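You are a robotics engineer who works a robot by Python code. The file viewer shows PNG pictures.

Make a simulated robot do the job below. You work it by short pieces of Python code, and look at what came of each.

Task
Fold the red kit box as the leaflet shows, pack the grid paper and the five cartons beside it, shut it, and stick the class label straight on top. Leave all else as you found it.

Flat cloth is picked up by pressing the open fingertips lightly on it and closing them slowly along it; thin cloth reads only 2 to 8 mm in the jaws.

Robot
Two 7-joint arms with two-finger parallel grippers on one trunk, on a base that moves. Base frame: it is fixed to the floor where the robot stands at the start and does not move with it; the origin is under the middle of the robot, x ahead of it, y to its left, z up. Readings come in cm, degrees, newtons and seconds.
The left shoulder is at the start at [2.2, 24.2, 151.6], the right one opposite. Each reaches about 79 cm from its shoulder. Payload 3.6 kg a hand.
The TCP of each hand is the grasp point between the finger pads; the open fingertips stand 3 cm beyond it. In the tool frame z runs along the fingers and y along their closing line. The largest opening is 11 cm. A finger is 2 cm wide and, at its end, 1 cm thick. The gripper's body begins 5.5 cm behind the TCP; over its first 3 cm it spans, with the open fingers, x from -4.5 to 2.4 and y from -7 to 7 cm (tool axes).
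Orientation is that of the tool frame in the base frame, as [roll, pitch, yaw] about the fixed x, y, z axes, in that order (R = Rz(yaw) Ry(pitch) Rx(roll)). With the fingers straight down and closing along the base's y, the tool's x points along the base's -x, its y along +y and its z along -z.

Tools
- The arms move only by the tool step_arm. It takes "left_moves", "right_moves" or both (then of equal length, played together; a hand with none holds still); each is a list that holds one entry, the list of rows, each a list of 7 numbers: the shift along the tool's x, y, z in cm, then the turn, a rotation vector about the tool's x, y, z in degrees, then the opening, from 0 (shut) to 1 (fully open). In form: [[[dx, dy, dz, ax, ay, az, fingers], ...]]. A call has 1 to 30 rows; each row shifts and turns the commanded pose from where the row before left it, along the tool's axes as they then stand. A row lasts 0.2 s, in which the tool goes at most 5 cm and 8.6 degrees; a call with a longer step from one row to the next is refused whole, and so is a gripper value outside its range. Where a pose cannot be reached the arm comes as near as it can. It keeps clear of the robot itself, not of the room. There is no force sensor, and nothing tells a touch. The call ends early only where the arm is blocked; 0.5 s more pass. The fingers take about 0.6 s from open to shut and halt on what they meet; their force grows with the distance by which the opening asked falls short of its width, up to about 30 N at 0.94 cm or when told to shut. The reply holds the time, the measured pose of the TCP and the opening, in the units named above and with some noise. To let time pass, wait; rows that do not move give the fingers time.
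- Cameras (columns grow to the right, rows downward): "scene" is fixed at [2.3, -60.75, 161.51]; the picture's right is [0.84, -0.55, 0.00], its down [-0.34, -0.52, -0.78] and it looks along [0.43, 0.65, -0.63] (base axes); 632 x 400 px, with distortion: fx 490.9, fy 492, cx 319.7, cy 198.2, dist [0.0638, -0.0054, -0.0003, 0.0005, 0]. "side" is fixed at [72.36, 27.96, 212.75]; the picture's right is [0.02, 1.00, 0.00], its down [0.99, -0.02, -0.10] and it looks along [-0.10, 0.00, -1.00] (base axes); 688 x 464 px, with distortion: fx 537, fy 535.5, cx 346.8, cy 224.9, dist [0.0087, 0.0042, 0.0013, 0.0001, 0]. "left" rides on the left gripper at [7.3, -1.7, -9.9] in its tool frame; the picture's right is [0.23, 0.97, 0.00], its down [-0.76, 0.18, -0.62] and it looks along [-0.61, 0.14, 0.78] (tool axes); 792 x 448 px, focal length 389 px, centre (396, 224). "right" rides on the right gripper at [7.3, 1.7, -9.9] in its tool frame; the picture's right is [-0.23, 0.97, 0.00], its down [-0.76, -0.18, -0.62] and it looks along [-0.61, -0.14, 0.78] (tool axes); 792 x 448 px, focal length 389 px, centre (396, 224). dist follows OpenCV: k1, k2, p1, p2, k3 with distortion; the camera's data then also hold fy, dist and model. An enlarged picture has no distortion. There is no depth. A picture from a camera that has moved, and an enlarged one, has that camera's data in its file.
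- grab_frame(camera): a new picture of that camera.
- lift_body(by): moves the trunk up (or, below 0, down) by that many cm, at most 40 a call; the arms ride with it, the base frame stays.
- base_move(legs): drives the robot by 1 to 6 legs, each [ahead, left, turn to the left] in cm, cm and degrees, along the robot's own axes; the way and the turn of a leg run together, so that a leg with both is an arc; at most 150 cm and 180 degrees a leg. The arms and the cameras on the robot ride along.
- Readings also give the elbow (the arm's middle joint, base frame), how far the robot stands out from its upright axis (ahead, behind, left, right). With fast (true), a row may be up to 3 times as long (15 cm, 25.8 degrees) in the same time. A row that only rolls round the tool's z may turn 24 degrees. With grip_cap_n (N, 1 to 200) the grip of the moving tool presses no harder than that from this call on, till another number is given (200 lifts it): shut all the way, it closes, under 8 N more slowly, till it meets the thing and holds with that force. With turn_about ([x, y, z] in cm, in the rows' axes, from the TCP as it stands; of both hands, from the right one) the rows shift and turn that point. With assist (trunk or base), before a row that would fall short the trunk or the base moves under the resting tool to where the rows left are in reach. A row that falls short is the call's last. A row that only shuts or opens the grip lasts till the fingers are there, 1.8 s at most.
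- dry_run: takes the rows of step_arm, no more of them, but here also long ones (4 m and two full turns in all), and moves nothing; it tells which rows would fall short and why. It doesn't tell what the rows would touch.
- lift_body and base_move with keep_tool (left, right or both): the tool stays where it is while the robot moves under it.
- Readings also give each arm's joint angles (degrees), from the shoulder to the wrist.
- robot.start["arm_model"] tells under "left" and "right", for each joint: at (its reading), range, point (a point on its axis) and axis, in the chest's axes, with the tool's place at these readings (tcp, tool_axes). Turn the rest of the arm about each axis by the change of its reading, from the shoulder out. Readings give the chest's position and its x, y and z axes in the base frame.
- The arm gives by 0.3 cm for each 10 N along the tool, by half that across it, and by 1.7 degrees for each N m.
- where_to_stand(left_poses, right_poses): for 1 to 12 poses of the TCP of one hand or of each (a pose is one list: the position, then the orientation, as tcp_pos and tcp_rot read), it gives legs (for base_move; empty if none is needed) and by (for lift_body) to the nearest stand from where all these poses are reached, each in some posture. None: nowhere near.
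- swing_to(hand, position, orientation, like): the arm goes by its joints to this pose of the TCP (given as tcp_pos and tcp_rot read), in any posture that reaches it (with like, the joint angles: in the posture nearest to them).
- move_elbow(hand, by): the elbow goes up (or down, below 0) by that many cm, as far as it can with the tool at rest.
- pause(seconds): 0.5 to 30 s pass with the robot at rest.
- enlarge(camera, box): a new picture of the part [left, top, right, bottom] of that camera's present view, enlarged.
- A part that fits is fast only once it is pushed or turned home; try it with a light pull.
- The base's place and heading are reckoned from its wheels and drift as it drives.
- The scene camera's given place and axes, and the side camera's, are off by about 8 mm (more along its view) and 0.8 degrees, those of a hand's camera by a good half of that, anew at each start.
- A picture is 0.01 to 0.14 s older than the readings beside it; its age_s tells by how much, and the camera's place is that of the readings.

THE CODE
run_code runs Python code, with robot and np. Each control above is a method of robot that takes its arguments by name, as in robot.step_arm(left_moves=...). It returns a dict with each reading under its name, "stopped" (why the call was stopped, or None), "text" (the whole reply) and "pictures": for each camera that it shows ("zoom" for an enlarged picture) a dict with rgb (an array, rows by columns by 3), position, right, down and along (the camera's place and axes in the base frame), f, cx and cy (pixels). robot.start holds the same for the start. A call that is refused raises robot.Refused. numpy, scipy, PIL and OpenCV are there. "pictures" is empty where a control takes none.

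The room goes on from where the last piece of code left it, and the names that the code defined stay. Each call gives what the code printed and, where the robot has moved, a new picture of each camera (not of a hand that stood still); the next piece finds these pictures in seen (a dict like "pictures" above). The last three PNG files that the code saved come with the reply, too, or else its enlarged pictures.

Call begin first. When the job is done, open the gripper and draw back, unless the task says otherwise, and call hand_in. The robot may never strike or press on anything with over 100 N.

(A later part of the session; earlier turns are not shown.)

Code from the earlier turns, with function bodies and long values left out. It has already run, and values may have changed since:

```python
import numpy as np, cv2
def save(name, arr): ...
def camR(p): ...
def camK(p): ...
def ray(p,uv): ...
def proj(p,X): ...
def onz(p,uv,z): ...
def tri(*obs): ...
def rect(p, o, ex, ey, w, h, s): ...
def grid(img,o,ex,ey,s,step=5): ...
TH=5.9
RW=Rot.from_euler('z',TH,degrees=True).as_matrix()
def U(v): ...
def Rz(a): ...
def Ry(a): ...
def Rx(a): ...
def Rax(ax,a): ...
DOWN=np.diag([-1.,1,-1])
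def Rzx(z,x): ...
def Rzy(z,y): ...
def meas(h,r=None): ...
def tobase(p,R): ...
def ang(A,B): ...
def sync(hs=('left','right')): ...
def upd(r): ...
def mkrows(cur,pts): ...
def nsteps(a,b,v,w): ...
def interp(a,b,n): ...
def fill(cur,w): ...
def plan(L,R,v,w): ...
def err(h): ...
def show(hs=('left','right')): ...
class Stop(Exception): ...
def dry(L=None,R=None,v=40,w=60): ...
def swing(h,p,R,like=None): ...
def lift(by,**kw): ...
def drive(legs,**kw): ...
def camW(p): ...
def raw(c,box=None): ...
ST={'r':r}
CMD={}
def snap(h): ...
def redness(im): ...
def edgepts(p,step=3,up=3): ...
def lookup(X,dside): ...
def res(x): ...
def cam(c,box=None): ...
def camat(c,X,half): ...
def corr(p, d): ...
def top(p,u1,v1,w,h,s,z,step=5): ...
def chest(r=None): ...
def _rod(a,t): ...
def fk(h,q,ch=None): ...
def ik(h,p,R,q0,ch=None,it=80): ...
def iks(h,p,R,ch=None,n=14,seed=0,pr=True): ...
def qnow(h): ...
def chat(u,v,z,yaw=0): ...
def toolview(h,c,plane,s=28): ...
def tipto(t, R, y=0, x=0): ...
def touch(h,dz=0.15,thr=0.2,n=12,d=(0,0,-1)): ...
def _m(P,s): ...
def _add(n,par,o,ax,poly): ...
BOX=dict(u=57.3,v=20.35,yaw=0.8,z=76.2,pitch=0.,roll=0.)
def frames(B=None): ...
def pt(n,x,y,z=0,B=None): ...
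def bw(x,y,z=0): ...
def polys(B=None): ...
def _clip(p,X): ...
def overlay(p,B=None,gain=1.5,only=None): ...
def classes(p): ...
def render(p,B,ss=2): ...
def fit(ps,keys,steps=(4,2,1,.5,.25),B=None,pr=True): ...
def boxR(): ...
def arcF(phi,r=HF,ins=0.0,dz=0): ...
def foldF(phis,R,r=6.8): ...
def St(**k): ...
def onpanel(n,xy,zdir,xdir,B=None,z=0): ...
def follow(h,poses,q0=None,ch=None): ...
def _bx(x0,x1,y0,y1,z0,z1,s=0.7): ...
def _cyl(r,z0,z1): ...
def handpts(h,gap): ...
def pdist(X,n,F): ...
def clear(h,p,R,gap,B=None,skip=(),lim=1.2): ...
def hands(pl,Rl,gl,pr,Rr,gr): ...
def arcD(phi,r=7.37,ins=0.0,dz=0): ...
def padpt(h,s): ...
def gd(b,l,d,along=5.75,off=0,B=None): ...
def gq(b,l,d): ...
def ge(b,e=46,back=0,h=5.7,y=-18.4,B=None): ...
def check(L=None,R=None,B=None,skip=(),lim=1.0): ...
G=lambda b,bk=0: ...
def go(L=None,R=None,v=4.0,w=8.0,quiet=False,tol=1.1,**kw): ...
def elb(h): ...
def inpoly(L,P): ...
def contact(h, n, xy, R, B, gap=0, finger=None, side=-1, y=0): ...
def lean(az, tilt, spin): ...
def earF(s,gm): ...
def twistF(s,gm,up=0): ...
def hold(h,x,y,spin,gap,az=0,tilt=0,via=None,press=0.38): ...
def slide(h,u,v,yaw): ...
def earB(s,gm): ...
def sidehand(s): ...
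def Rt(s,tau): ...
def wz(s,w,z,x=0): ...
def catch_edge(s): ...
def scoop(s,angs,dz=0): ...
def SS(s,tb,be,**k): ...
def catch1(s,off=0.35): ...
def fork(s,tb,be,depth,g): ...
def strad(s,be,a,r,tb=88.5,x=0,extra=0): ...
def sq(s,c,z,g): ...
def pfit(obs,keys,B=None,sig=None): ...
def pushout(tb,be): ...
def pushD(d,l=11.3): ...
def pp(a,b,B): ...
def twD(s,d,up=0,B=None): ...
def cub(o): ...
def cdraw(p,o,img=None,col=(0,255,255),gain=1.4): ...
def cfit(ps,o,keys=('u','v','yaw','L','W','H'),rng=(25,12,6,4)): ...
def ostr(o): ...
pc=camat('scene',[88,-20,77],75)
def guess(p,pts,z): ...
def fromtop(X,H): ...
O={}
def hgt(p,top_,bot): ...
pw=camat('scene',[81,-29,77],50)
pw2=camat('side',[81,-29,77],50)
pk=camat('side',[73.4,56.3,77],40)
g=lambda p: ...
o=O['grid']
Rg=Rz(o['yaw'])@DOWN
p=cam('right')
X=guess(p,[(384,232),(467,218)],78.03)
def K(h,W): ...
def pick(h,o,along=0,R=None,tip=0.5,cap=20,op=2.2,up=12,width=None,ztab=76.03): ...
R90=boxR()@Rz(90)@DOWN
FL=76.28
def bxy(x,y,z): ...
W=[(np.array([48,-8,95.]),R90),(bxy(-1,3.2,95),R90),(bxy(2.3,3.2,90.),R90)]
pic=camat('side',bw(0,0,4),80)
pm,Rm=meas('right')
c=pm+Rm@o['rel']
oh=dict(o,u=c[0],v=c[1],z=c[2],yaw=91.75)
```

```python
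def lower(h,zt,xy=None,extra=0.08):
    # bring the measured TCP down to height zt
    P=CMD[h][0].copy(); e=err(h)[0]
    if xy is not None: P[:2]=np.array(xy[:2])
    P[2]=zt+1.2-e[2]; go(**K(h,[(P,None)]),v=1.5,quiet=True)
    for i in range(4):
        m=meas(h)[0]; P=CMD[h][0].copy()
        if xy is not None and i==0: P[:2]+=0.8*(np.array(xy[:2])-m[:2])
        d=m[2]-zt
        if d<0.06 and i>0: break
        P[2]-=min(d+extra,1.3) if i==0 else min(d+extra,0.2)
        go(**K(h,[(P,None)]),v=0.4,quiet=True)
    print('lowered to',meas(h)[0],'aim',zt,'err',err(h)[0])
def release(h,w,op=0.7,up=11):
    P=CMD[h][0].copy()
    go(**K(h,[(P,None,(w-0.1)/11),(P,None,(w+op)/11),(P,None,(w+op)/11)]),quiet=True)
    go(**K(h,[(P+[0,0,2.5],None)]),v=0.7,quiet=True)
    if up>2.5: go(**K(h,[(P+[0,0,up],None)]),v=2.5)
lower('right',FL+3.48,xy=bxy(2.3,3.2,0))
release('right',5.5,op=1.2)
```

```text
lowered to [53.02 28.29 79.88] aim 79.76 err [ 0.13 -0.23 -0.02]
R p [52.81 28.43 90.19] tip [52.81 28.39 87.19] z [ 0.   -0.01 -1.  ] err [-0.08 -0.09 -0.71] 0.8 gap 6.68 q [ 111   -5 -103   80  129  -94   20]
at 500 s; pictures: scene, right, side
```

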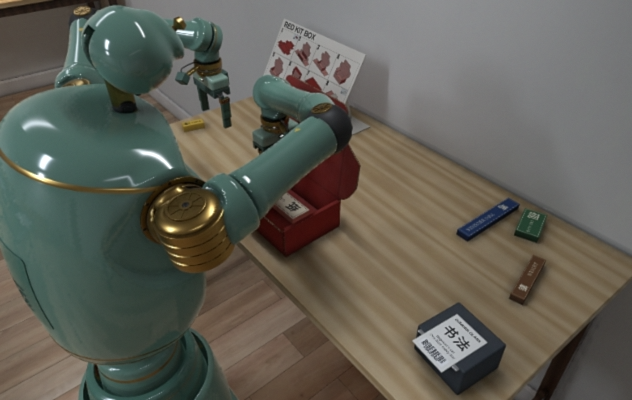

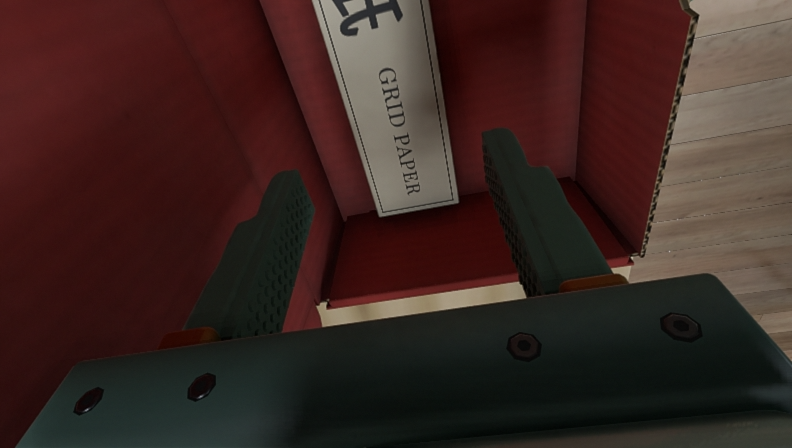

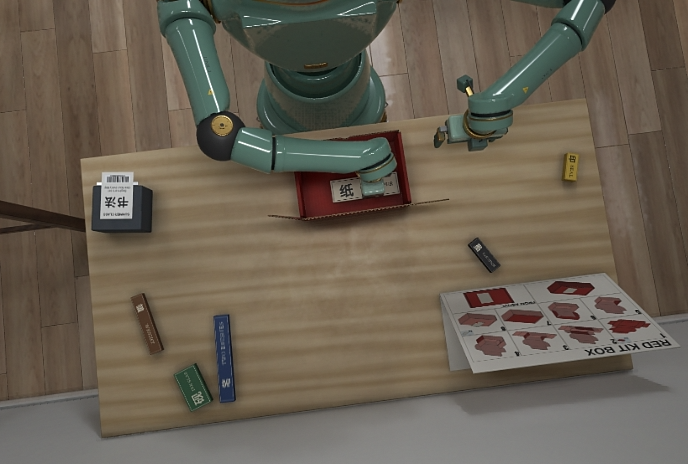

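```python
R0=boxR()@DOWN
def tobox(X): return (np.array(X)-bw(0,0,0))@boxR()
p=cam('right'); print(tobox(guess(p,[(379,217),(459,204)],FL+2.0)))
def mv(h,x,y,z,R=None,g=None,v=0.6,fix=True):
    # TCP to box (x,y) with the tips z above the floor; takes out the standing error
    P=bxy(x,y,FL+3+z); go(**K(h,[(P-OFF[h],R,g)]),v=v,quiet=True)
    if fix:
        OFF[h]=0.5*OFF[h]+0.5*err(h)[0]; OFF[h][2]=err(h)[0][2]
    q=tobox(meas(h)[0]); return np.array([q[0],q[1],meas(h)[0][2]-3-FL])
OFF={'left':np.zeros(3),'right':np.array([0,0,-0.3])}
W=[(bxy(0,3,91),R90),(bxy(0,-3,91),R0,0),(bxy(2.0,-7.6,91),R0,0)]
check(R=W+[(bxy(2.0,-7.6,FL+3.9),R0),(bxy(2.0,-5.8,FL+3.9),R0)])
go(R=W,v=3,quiet=True)
print(mv('right',2.2,-7.6,2.5,v=2)); print(mv('right',2.2,-7.4,0.9)); print(mv('right',2.2,-6.5,0.9,v=0.3))
save('a.png',overlay(camat('side',bw(0,0,4),80),BOX,1.5))
```

```text
[[ 5.24 11.51  2.08]
 [-0.34 11.61  2.08]]
n 31 hands 10.0 {'r:f1-base': (1.0, 28), 'r:f0-base': (1.0, 28)}
[ 2.25 -7.82  2.25]
[ 2.22 -7.61  0.96]
[ 2.27 -6.4   0.93]
at 507 s; pictures: scene, right, side, a.png
```

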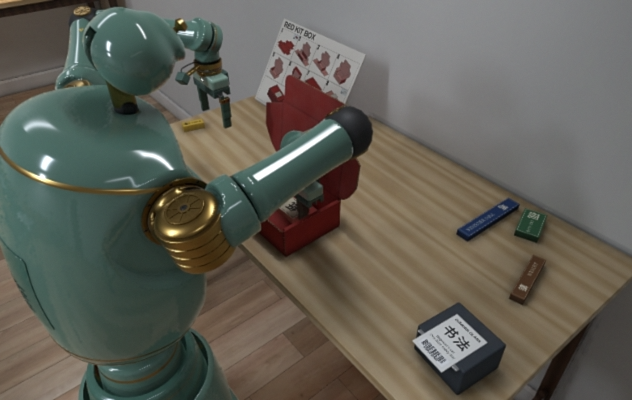

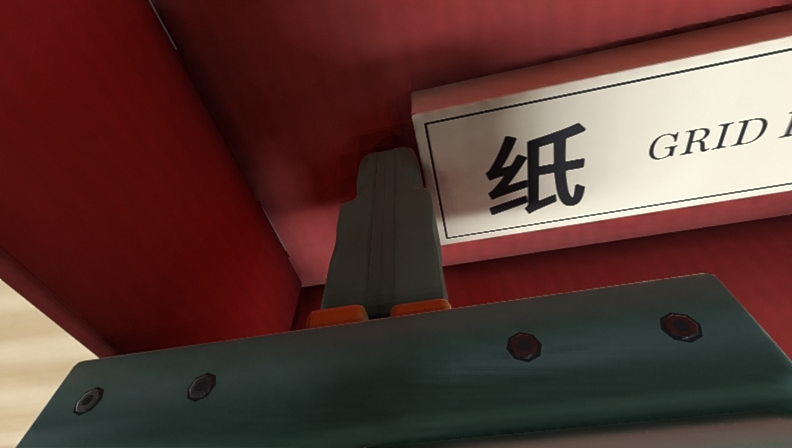

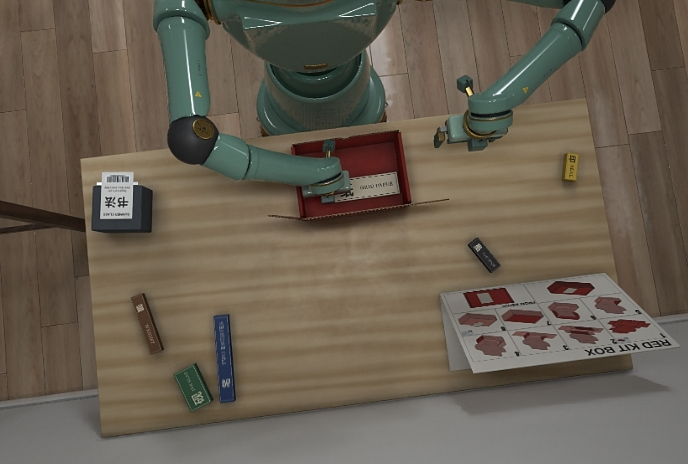

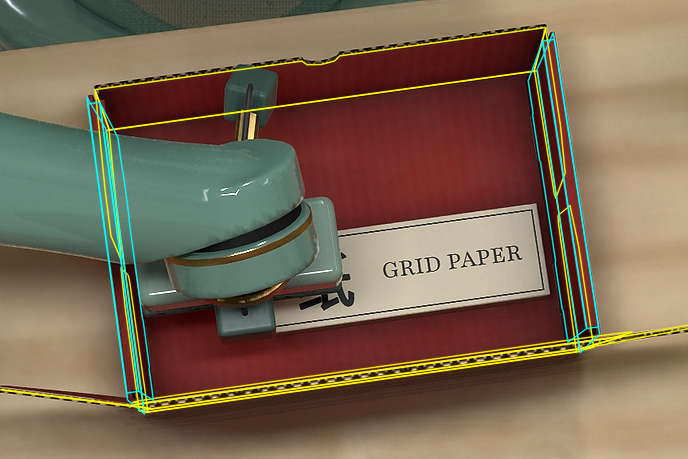

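```python
print(mv('right',2.2,-5.9,0.9,v=0.2)); print(mv('right',2.2,-7.2,0.9,fix=False))
mv('right',2.0,-7.2,4,v=1.5,fix=False); print(mv('right',-2.3,3.4,4,g=7/11,v=2.5)); print(mv('right',-2.3,3.4,0.8,v=1))
print(mv('right',1.5,3.4,0.8,v=0.4)); print(mv('right',1.95,3.4,0.8,v=0.2))
save('a.png',overlay(camat('side',bw(0,0,4),80),BOX,1.5))
```

```text
[ 2.24 -6.    0.8 ]
[ 2.22 -7.14  0.87]
[-2.14  3.45  3.7 ]
[-2.31  3.35  0.99]
[1.48 3.29 0.72]
[1.92 3.33 0.9 ]
at 516 s; pictures: scene, right, side, a.png
```

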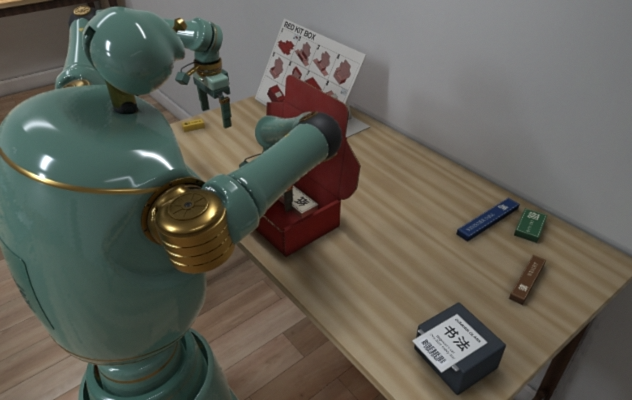

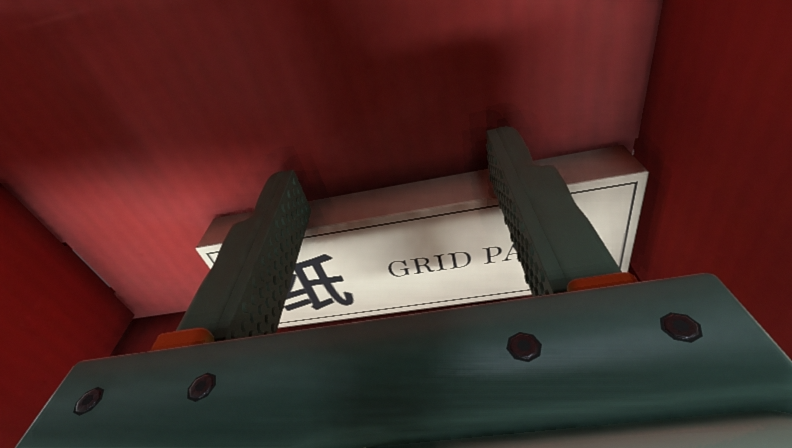

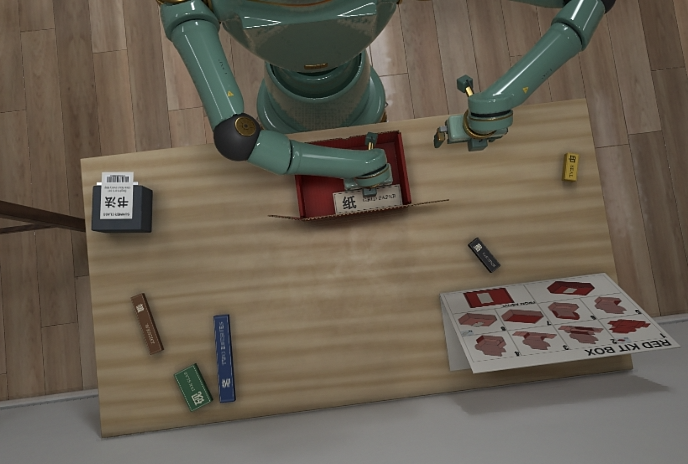

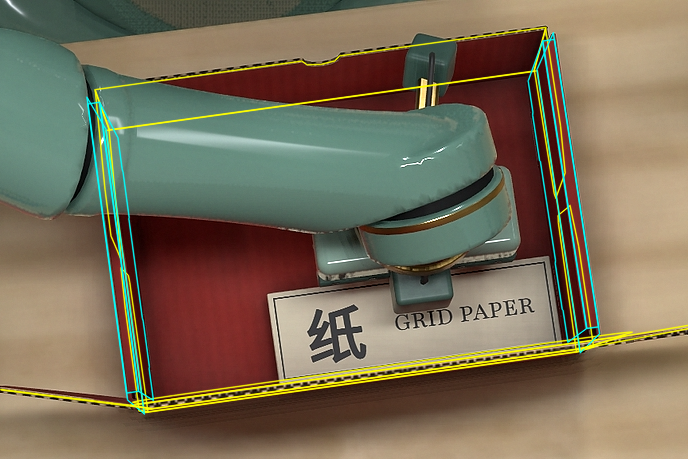

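```python
mv('right',1.0,3.4,0.8,fix=False); mv('right',0,3,13,v=2.5,fix=False)
go(R=[(np.array([48,-4,97.]),DOWN)],v=4,quiet=True)
p=camat('side',bw(0,0,4),80); print(tobox(guess(p,[(268,294),(549,257)],FL+2.0)))
def Rt_(yaw,tilt): return Rz(yaw)@Ry(-tilt)@DOWN
print(Rt_(0,30)[:,2])
for k,al,tl in(('slab',0,0),('slab',0,30),('slab',0,45),('brush',-6,0),('brush',-6,30),('weight',0,0),('weight',0,25)):
    o=O[k]; R=Rt_(o['yaw'],tl); t=np.array([o['u'],o['v'],76.9])+Rz(o['yaw'])@[al,0,0]
    ps=[sum(map(list,tobase(tipto(t+[0,0,z],R),R)),[]) for z in(0,8)]
    r=robot.where_to_stand(right_poses=ps); print(k,tl,r['text'][:300])
print(ST['r']['stands out'])
```

```text
[[ 2.97 -4.86  2.08]
 [ 3.1  12.02  2.08]]
[ 0.5   0.   -0.87]
slab 0 legs: [[15.0, -30.0, 0.0], [0.0, 0.0, 60.0]]
by: 0.0
slab 30 legs: [[22.5, -22.5, 0.0], [0.0, 0.0, 15.0]]
by: 0.0
slab 45 legs: [[22.5, -22.5, 0.0]]
by: 0.0
brush 0 legs: [[15.0, 0.0, 0.0], [0.0, 0.0, 30.0]]
by: 0.0
brush 30 legs: [[7.5, 0.0, 0.0]]
by: -10.0
weight 0 legs: [[15.0, -15.0, 0.0], [0.0, 0.0, 15.0]]
by: 0.0
weight 25 legs: [[7.5, -7.5, 0.0]]
by: -10.0
[47.6, 32.2, 59.2, 55.2]
at 520 s; pictures: scene, right, side, 906_zoom.png
```

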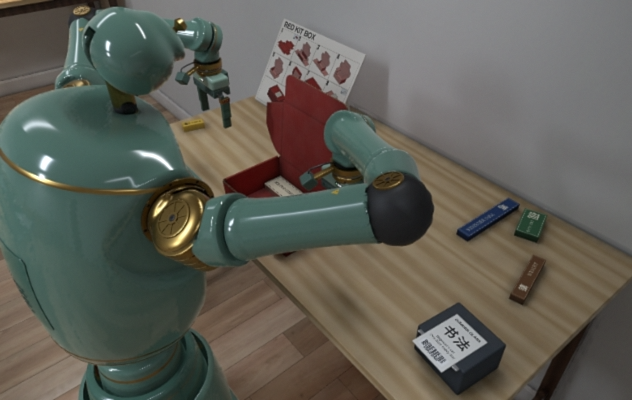

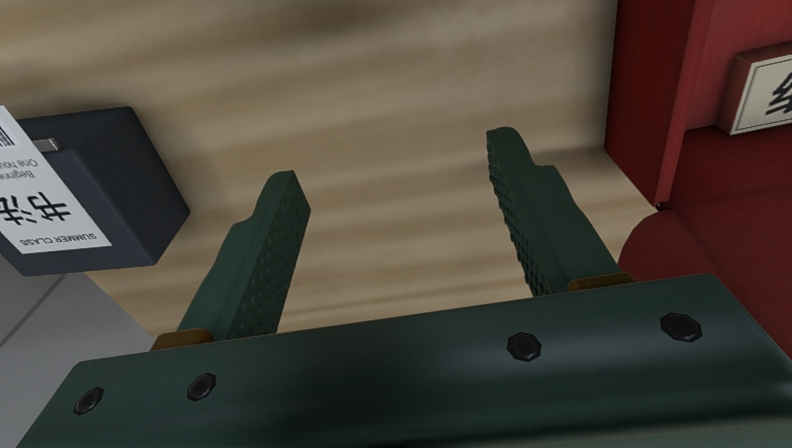

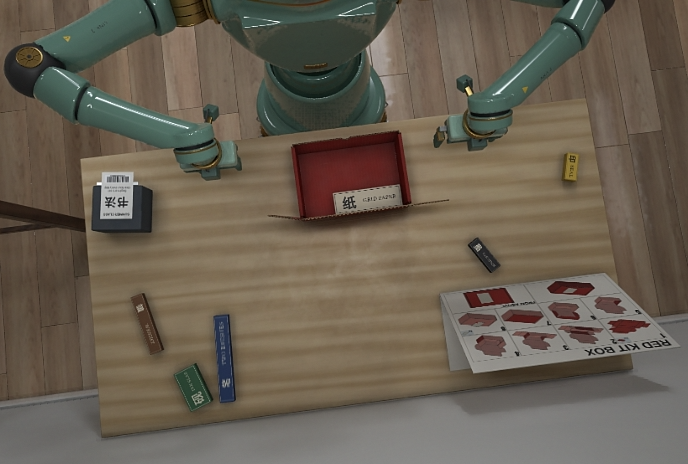

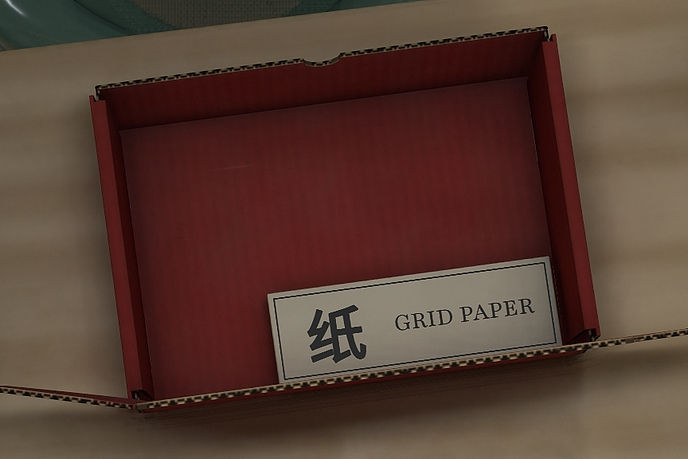

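```python
go(L=[(np.array([42,54,102.]),DOWN,0.5)],R=[(np.array([50,-2,101.]),DOWN)],v=4)
save('a.png',np.clip(cam('side',[0,60,300,400])['rgb']*1.6,0,255).astype(np.uint8))
print(elb('right'),elb('left'),ST['r']['stands out'])
```

```text
L p [ 42.04  53.95 102.13] tip [42.05 53.93 99.13] z [ 0.01 -0.01 -1.  ] err [ 0.04 -0.05  0.13] 0.6 gap 5.53 q [ 149   81 -116  131  151 -124   93]
R p [ 49.97  -2.09 100.62] tip [49.99 -2.11 97.62] z [ 0.01 -0.01 -1.  ] err [-0.03 -0.09 -0.38] 0.6 gap 7.02 q [ 142   48 -119  120  141  -95   93]
[ 34.89 -26.42 124.02] [ 21.28  73.78 115.38] [49.2, 32.2, 61.5, 52.9]
at 521 s; pictures: scene, right, left, side, a.png
```

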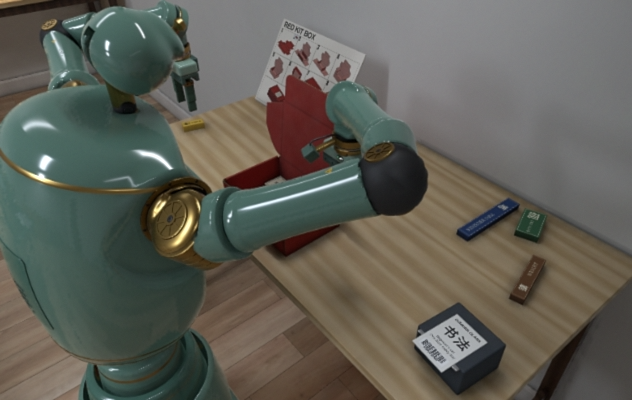

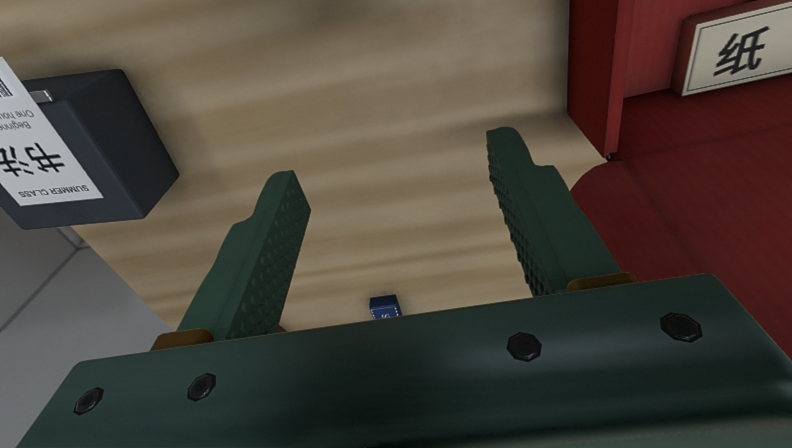

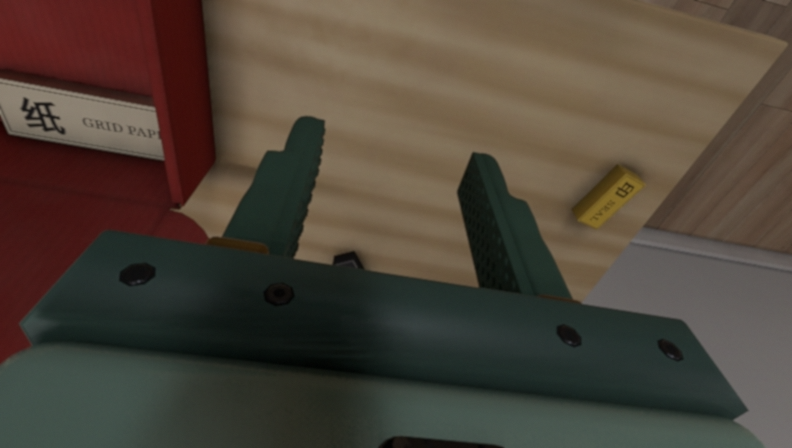

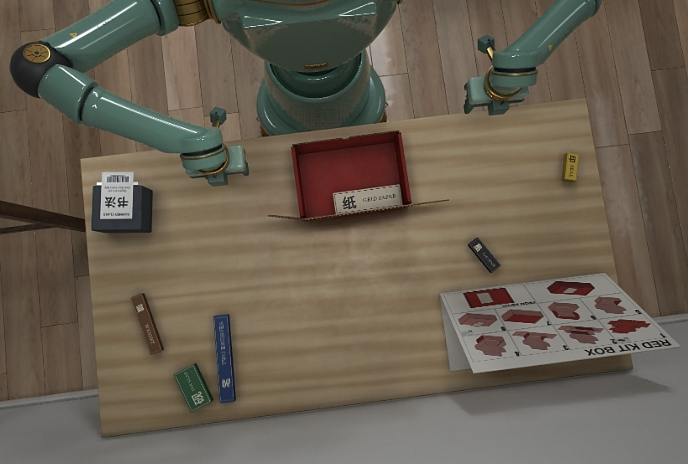

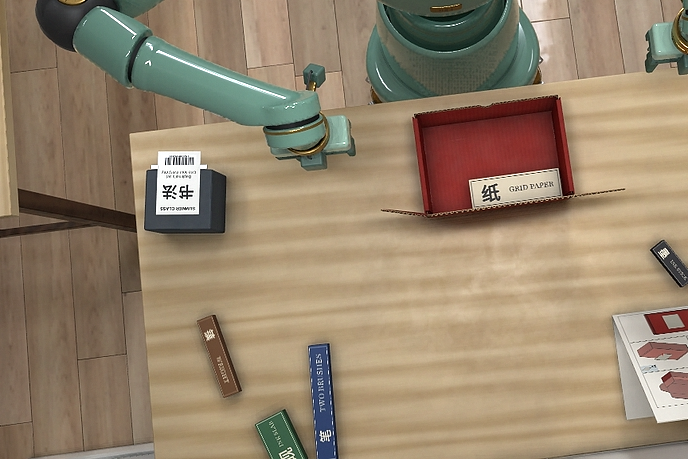

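```python
go(R=[(np.array([50,-10,101.]),DOWN)],v=4,quiet=True)
drive([[0,-27,0],[0,0,35],[3.3,-2.3,0]])
print(elb('right'),ST['r']['stands out'],RW.T@np.array(ST['r']['chest position']))
```

```text
drive None [10.31 -7.91  0.  ] 36.2
L p [ 19.43  41.65 102.11] tip [19.44 41.64 99.11] z [ 0. -0. -1.] err [0. 0. 0.] 0.0 gap 5.53 q [ 149   81 -117  131  151 -124   93]
R p [ 63.16  -5.9  100.53] tip [63.21 -5.93 97.53] z [ 0.02 -0.01 -1.  ] err [0. 0. 0.] 0.0 gap 7.02 q [ 145   62 -123  120  140 -104   86]
[ 59.13 -34.4  121.1 ] [48.9, 29.8, 61.4, 57.9] [ 16.93  -3.02 111.22]
at 527 s; pictures: scene, right, left, side
```

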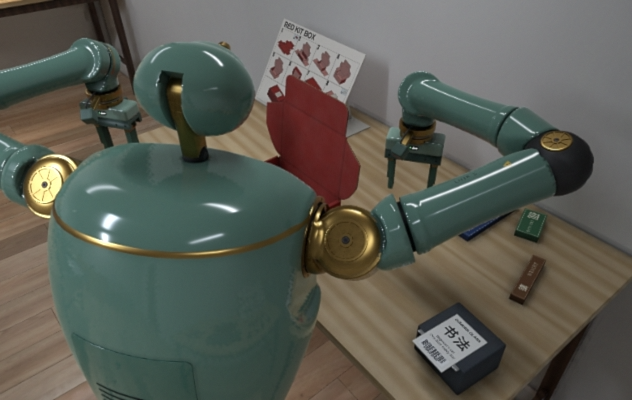

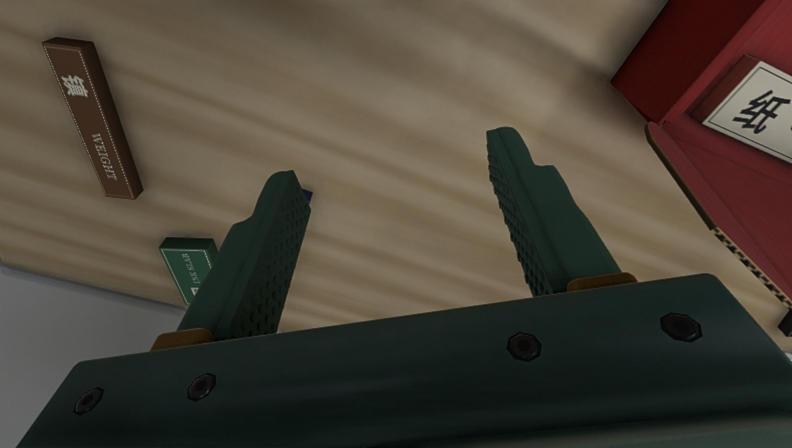

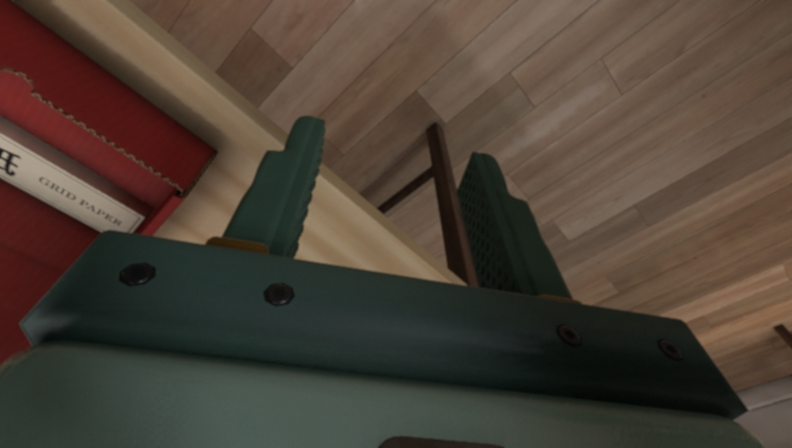

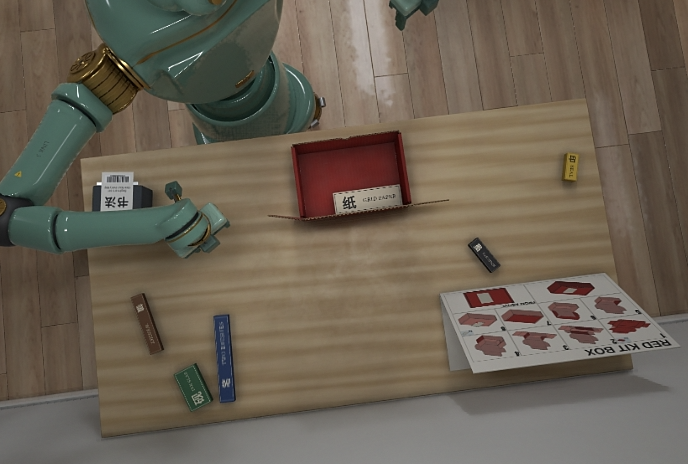

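```python
go(R=[(np.array([70,-12,97.]),DOWN,6/11),(np.array([84,-14,88.]),DOWN)],v=4)
p=cam('right'); im=None
for k in('brush','slab','weight'): im=cdraw(p,O[k],im)
save('a.png',im); print(elb('right'))
```

```text
R p [ 83.93 -14.08  87.99] tip [ 83.91 -14.09  84.99] z [-0.01 -0.   -1.  ] err [-0.07 -0.08 -0.01] 0.3 gap 5.98 q [ 117   60 -119   73  129  -91   72]
[ 62.39 -32.06 113.58]
at 529 s; pictures: scene, right, side, a.png
```

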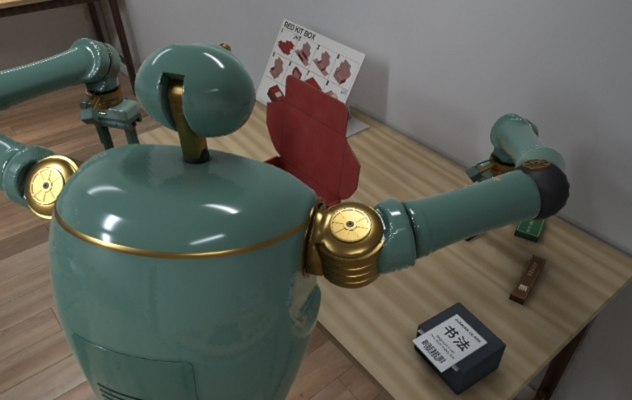

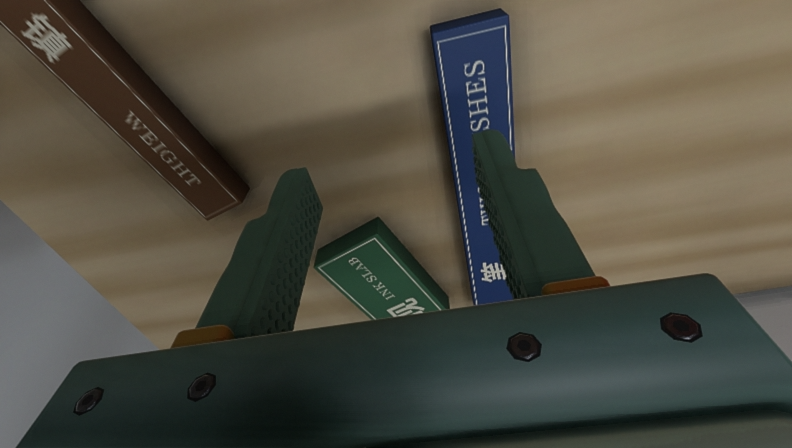

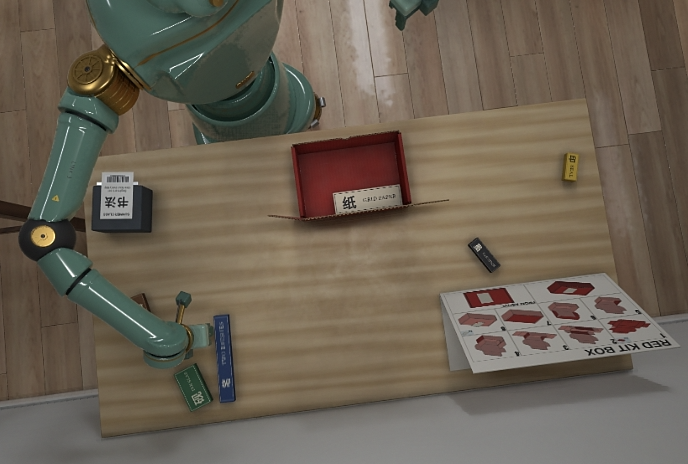

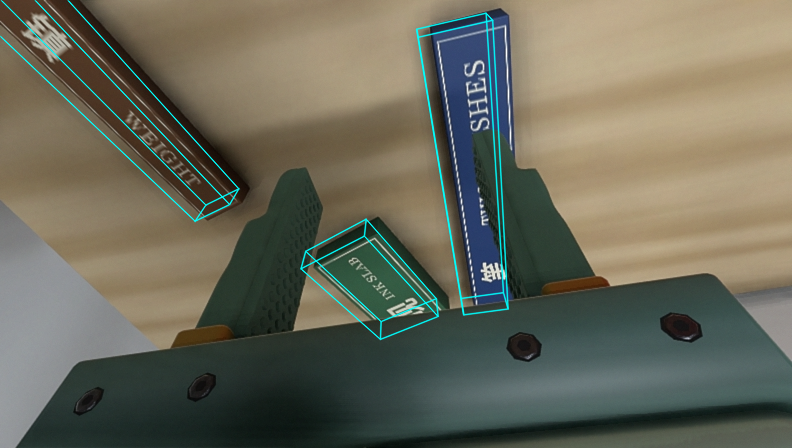

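```python
O['weight']['H']=1.7
def endfix(k,p,pts,sgn):
    o=O[k]; X=guess(p,pts,76.03+o['H']); c=X.mean(0)-sgn*Rz(o['yaw'])@[o['L']/2,0,0]
    print(k,'w',np.linalg.norm(X[0]-X[1]).round(2),'shift',c[:2]-[o['u'],o['v']]); o.update(u=c[0],v=c[1])
endfix('brush',p,[(431,36),(508,21)],-1); endfix('slab',p,[(315,267),(375,234)],-1); endfix('weight',p,[(207,221),(241,201)],1)
o=O['brush']; pick('right',o,along=-5.5,cap=25,up=1.5)
p=cam('right'); pm,Rm=meas('right'); c=pm+Rm@o['rel']
save('a.png',cdraw(p,dict(o,u=c[0],v=c[1],z=c[2])))
save('b.png',camat('scene',[92,-11,78],70)['rgb'])
```

```text
brush w 3.59 shift [0.16 0.67]
slab w 5.34 shift [0.06 0.91]
weight w 3.06 shift [0.13 0.73]
R p [ 86.03 -10.08  79.59] tip [ 86.02 -10.08  76.59] z [-0.  0. -1.] err [-0.13 -0.05  0.06] 0.3 gap 3.53 q [ 101   48 -116   54  129  -80   63]
rel [-5.63  0.    3.55]
at 534 s; pictures: scene, right, side, a.png, b.png
```

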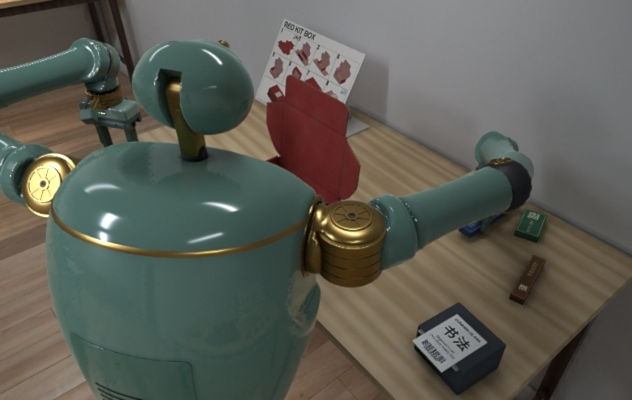

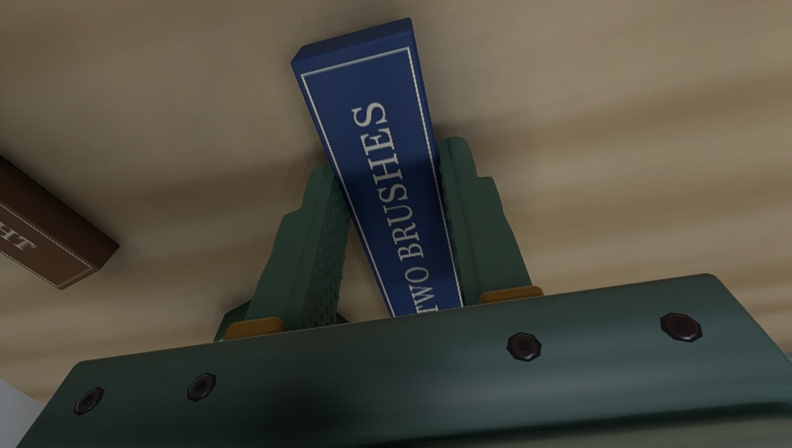

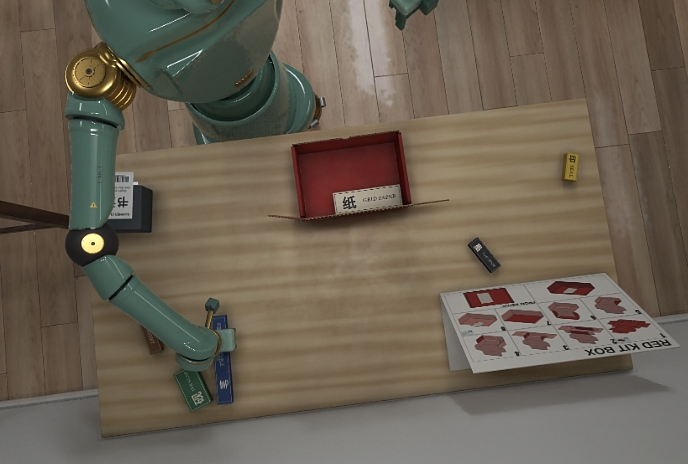

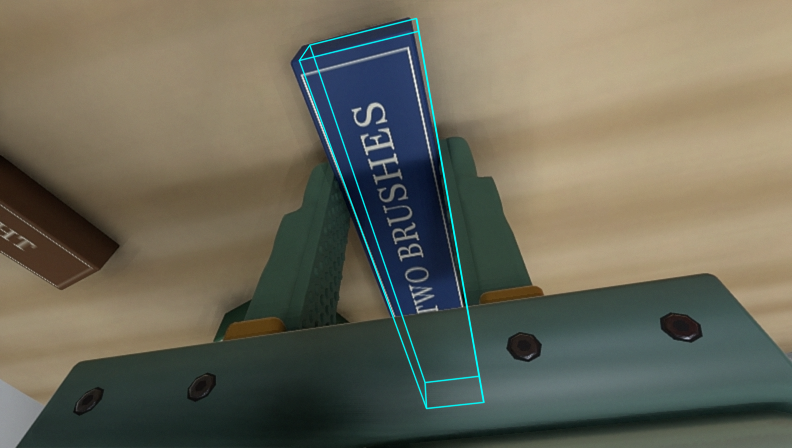

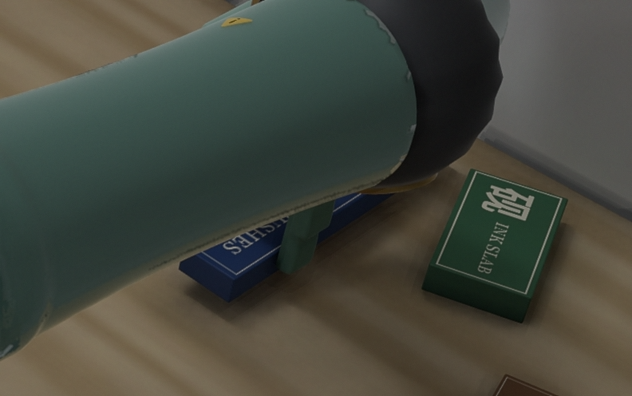

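```python
def setdown(h,o,u,v,R,ztab=76.03,high=4,op=1.6,up=7,yaw=None):
    P=np.array([u,v,ztab])-R@o['rel']; c=CMD[h][0].copy(); c[2]=max(c[2],P[2]+high)
    go(**K(h,[(c,None),(np.array([P[0],P[1],c[2]]),R)]),v=2.5,w=6,quiet=True)
    lower(h,P[2],xy=P); pm,Rm=meas(h); c=pm+Rm@o['rel']; o.update(u=c[0],v=c[1],z=ztab)
    if yaw is not None: o['yaw']=yaw
    release(h,o['W'],op=op,up=up)
setdown('right',O['brush'],67.5,-18,DOWN,yaw=0)
o=O['weight']; R=Rz(o['yaw'])@DOWN
go(R=[(np.array([o['u'],o['v'],87.]),R,5.2/11)],v=3)
p=cam('right'); save('a.png',cdraw(p,o))
```

```text
lowered to [ 61.94 -17.81  79.54] aim 79.58017791684036 err [-0.16  0.08  0.16]
R p [ 62.1  -17.74  86.31] tip [ 62.1  -17.73  83.31] z [ 0.  0. -1.] err [-0.    0.15 -0.07] 0.4 gap 5.13 q [ 117   90 -117  131  111  -97  108]
R p [ 81.18 -28.42  87.04] tip [ 81.18 -28.43  84.04] z [-0. -0. -1.] err [-0.01 -0.17  0.04] 0.2 gap 5.13 q [ 113   82 -112   81  122  -94   49]
at 545 s; pictures: scene, right, side, a.png
```

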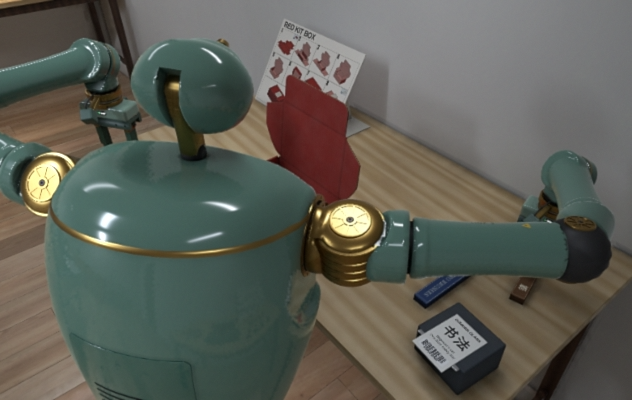

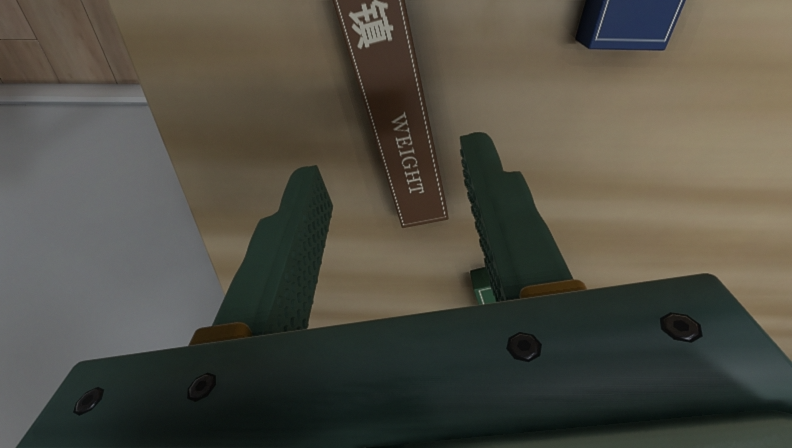

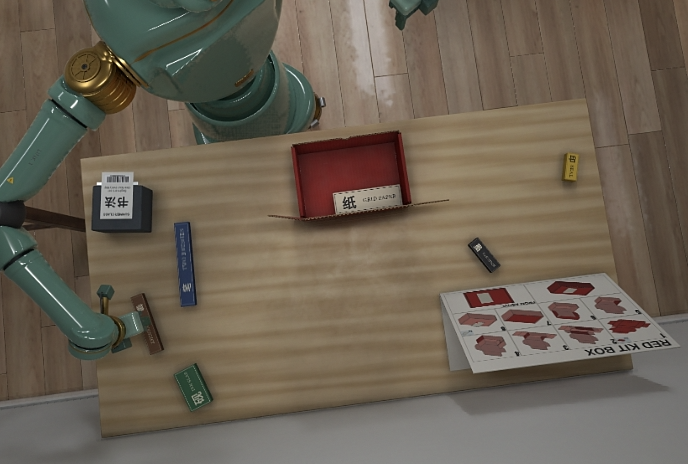

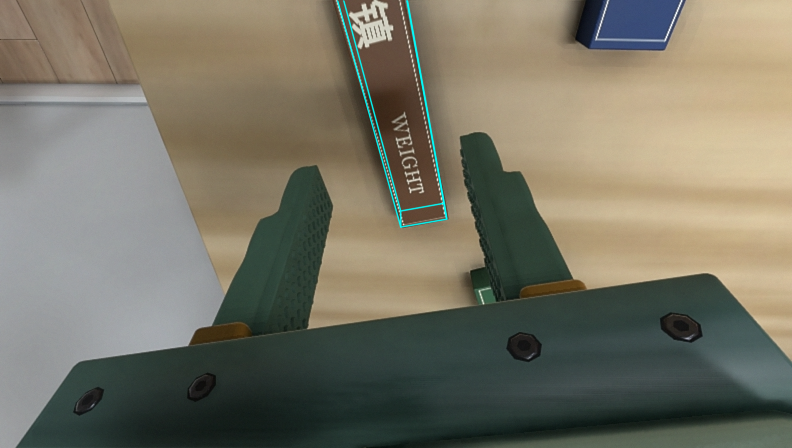

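```python
o=O['weight']; o.update(yaw=14.8,L=15,W=3.0); pick('right',o,cap=25,up=5)
setdown('right',o,65,-11,DOWN,yaw=0)
o=O['slab']; Rs=Rt_(o['yaw'],25)
go(R=[(tipto([o['u']-2,o['v']-0.7,84],Rs),Rs,7.8/11)],v=3)
p=cam('right'); save('a.png',cdraw(p,o)); print(elb('right'))
```

```text
R p [ 81.21 -28.21  79.5 ] tip [ 81.21 -28.22  76.5 ] z [-0. -0. -1.] err [-0.11 -0.02  0.05] 0.2 gap 2.92 q [ 102   78 -114   77  118  -78   41]
rel [0.02 0.   3.47]
R p [ 80.96 -28.31  84.78] tip [ 80.96 -28.32  81.78] z [-0. -0. -1.] err [-0.23 -0.07  0.25] 0.2 gap 2.92 q [ 108   82 -110   81  120  -90   47]
lowered to [ 64.99 -10.97  79.5 ] aim 79.50012115223844 err [-0.13  0.01  0.25]
R p [ 65.04 -10.88  86.4 ] tip [ 65.04 -10.89  83.4 ] z [-0. -0. -1.] err [-0.08  0.09  0.15] 0.2 gap 4.62 q [ 112   74 -113  120  112  -92  110]
R p [ 94.62 -19.46  86.97] tip [ 95.81 -19.01  84.25] z [ 0.4   0.15 -0.91] err [-0.1  -0.22  0.25] 0.1 gap 7.83 q [ 102   64 -105   59  109  -60   28]
[ 61.38 -33.84 110.61]
at 562 s; pictures: scene, right, side, a.png
```

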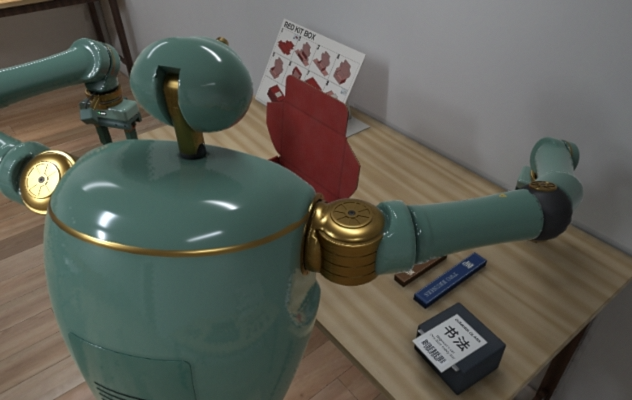

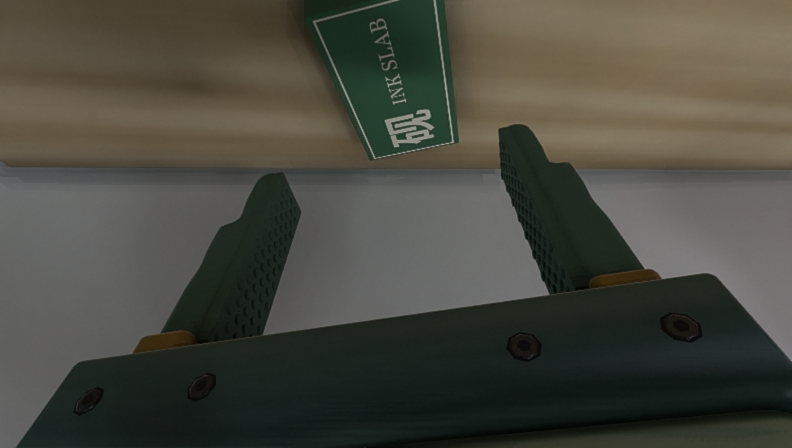

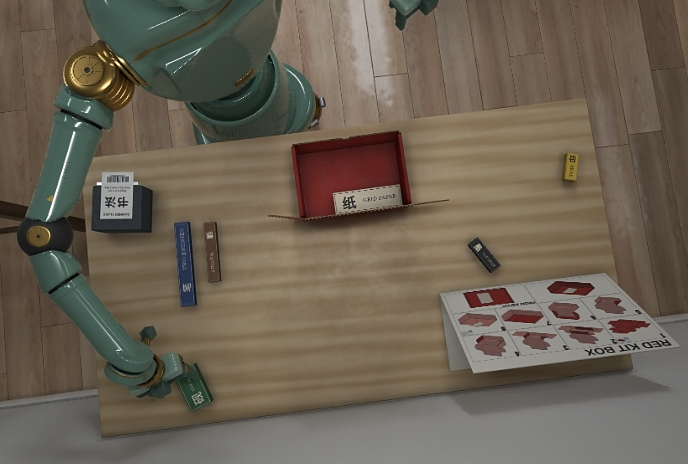

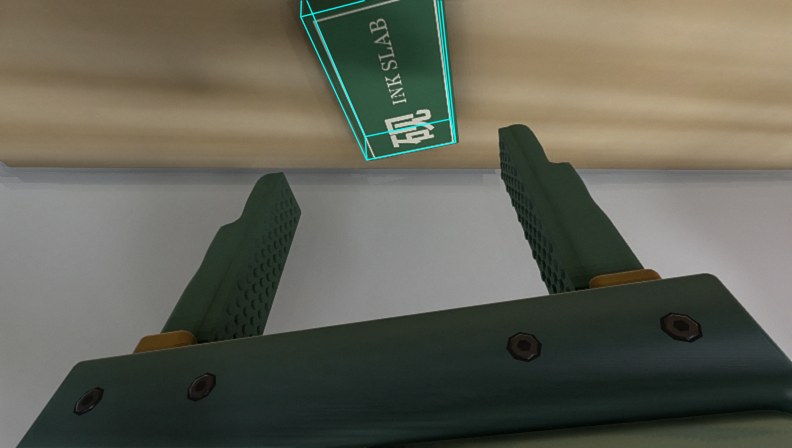

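```python
o=O['slab']; o['v']+=0.15
pick('right',o,R=Rs,tip=0.25,cap=25,up=5)
save('a.png',cam('right')['rgb'])
Rs0=Rt_(0,25)
Pd=np.array([68.5,-3.2,76.03])-Rs0@o['rel']
check(R=[(Pd+[0,0,4],Rs0),(Pd,Rs0,7.2/11),(Pd+[0,0,7],Rs0)],lim=3,skip=())
```

```text
R p [ 96.73 -18.46  79.27] tip [ 97.92 -18.02  76.55] z [ 0.39  0.15 -0.91] err [-0.18 -0.2  -0.04] 0.1 gap 5.57 q [  88   52 -100   37  116  -53   13]
rel [0.2  0.   3.48]
R p [ 96.69 -18.52  84.52] tip [ 97.87 -18.07  81.8 ] z [ 0.39  0.15 -0.91] err [-0.04 -0.13  0.1 ] 0.2 gap 5.57 q [  95   57 -102   45  114  -58   20]
n 31 hands 48.3 {'r:f1-table': (0.0, 25), 'r:f0-table': (0.0, 25)}
at 568 s; pictures: scene, right, side, a.png
```

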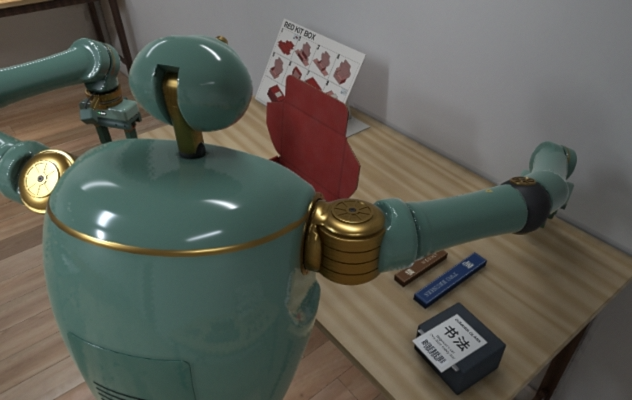

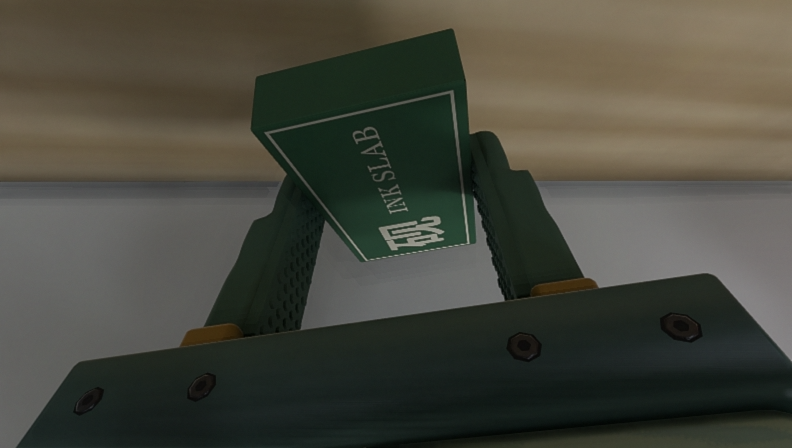

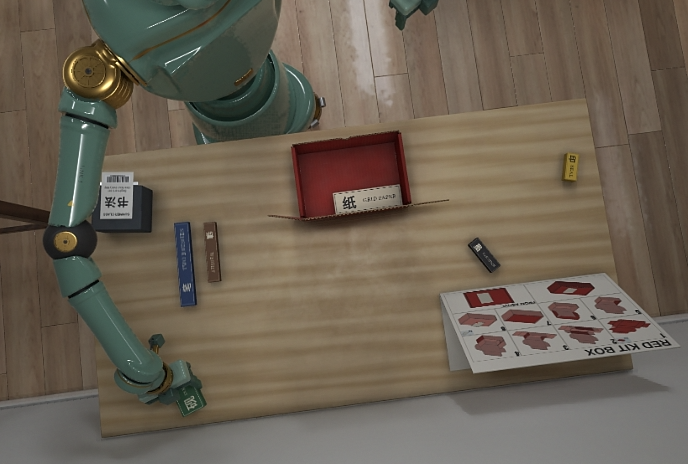

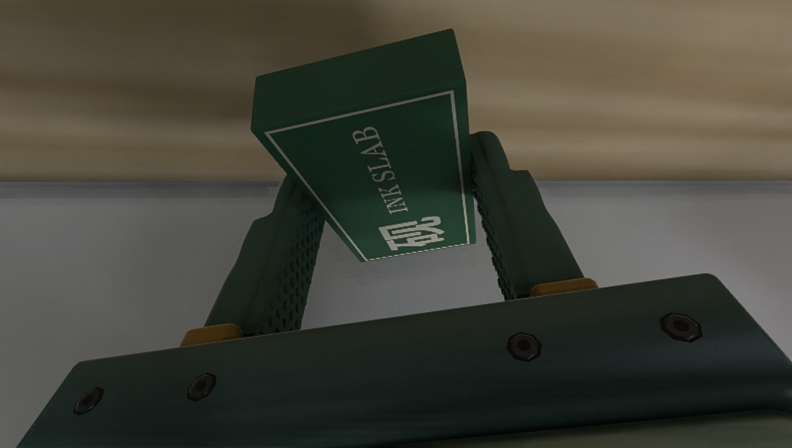

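```python
setdown('right',o,68,-3.2,Rs0,yaw=0)
go(R=[(np.array([66,-8,95.]),Rz(10)@DOWN),(np.array([63,-7,101.]),Rz(36)@DOWN,6/11)],v=3,quiet=True)
x,y,hd=ST['r']['robot x, y, heading']; 
drive([[-1.6,1.2,0],[0,0,-(hd-TH)],[0,27,0]])
go(R=[(np.array([58,-6,92.]),DOWN,8/11)],v=3)
p=cam('right'); im=overlay(p,BOX,1.4)
for k in('brush','slab','weight'): im=cdraw(p,O[k],im,col=(0,255,0))
save('a.png',im)
```

```text
lowered to [66.7  -3.13 79.27] aim 79.26763884122586 err [-0.1  -0.07  0.2 ]
R p [66.7  -3.17 86.25] tip [67.96 -3.18 83.53] z [ 0.42 -0.   -0.91] err [-0.1  -0.11  0.18] 0.4 gap 7.17 q [ 110   57 -116  125   86  -95  140]
drive None [ 9.01 19.05  0.  ] -0.8000000000000007
L p [ 46.03  53.1  101.91] tip [46.03 53.08 98.91] z [-0.   -0.01 -1.  ] err [0. 0. 0.] 0.0 gap 5.53 q [ 145   81 -115  131  149 -122   92]
R p [ 51.24 -11.89 101.25] tip [ 51.24 -11.9   98.25] z [ 0. -0. -1.] err [0. 0. 0.] 0.0 gap 5.95 q [ 129   66 -105  121  142 -114   92]
R p [58.18 -6.3  92.11] tip [58.17 -6.3  89.11] z [-0.  0. -1.] err [ 0.18 -0.3   0.11] 0.2 gap 8.0 q [ 112   51 -104  108  124  -99   85]
at 584 s; pictures: scene, right, left, side, a.png
```

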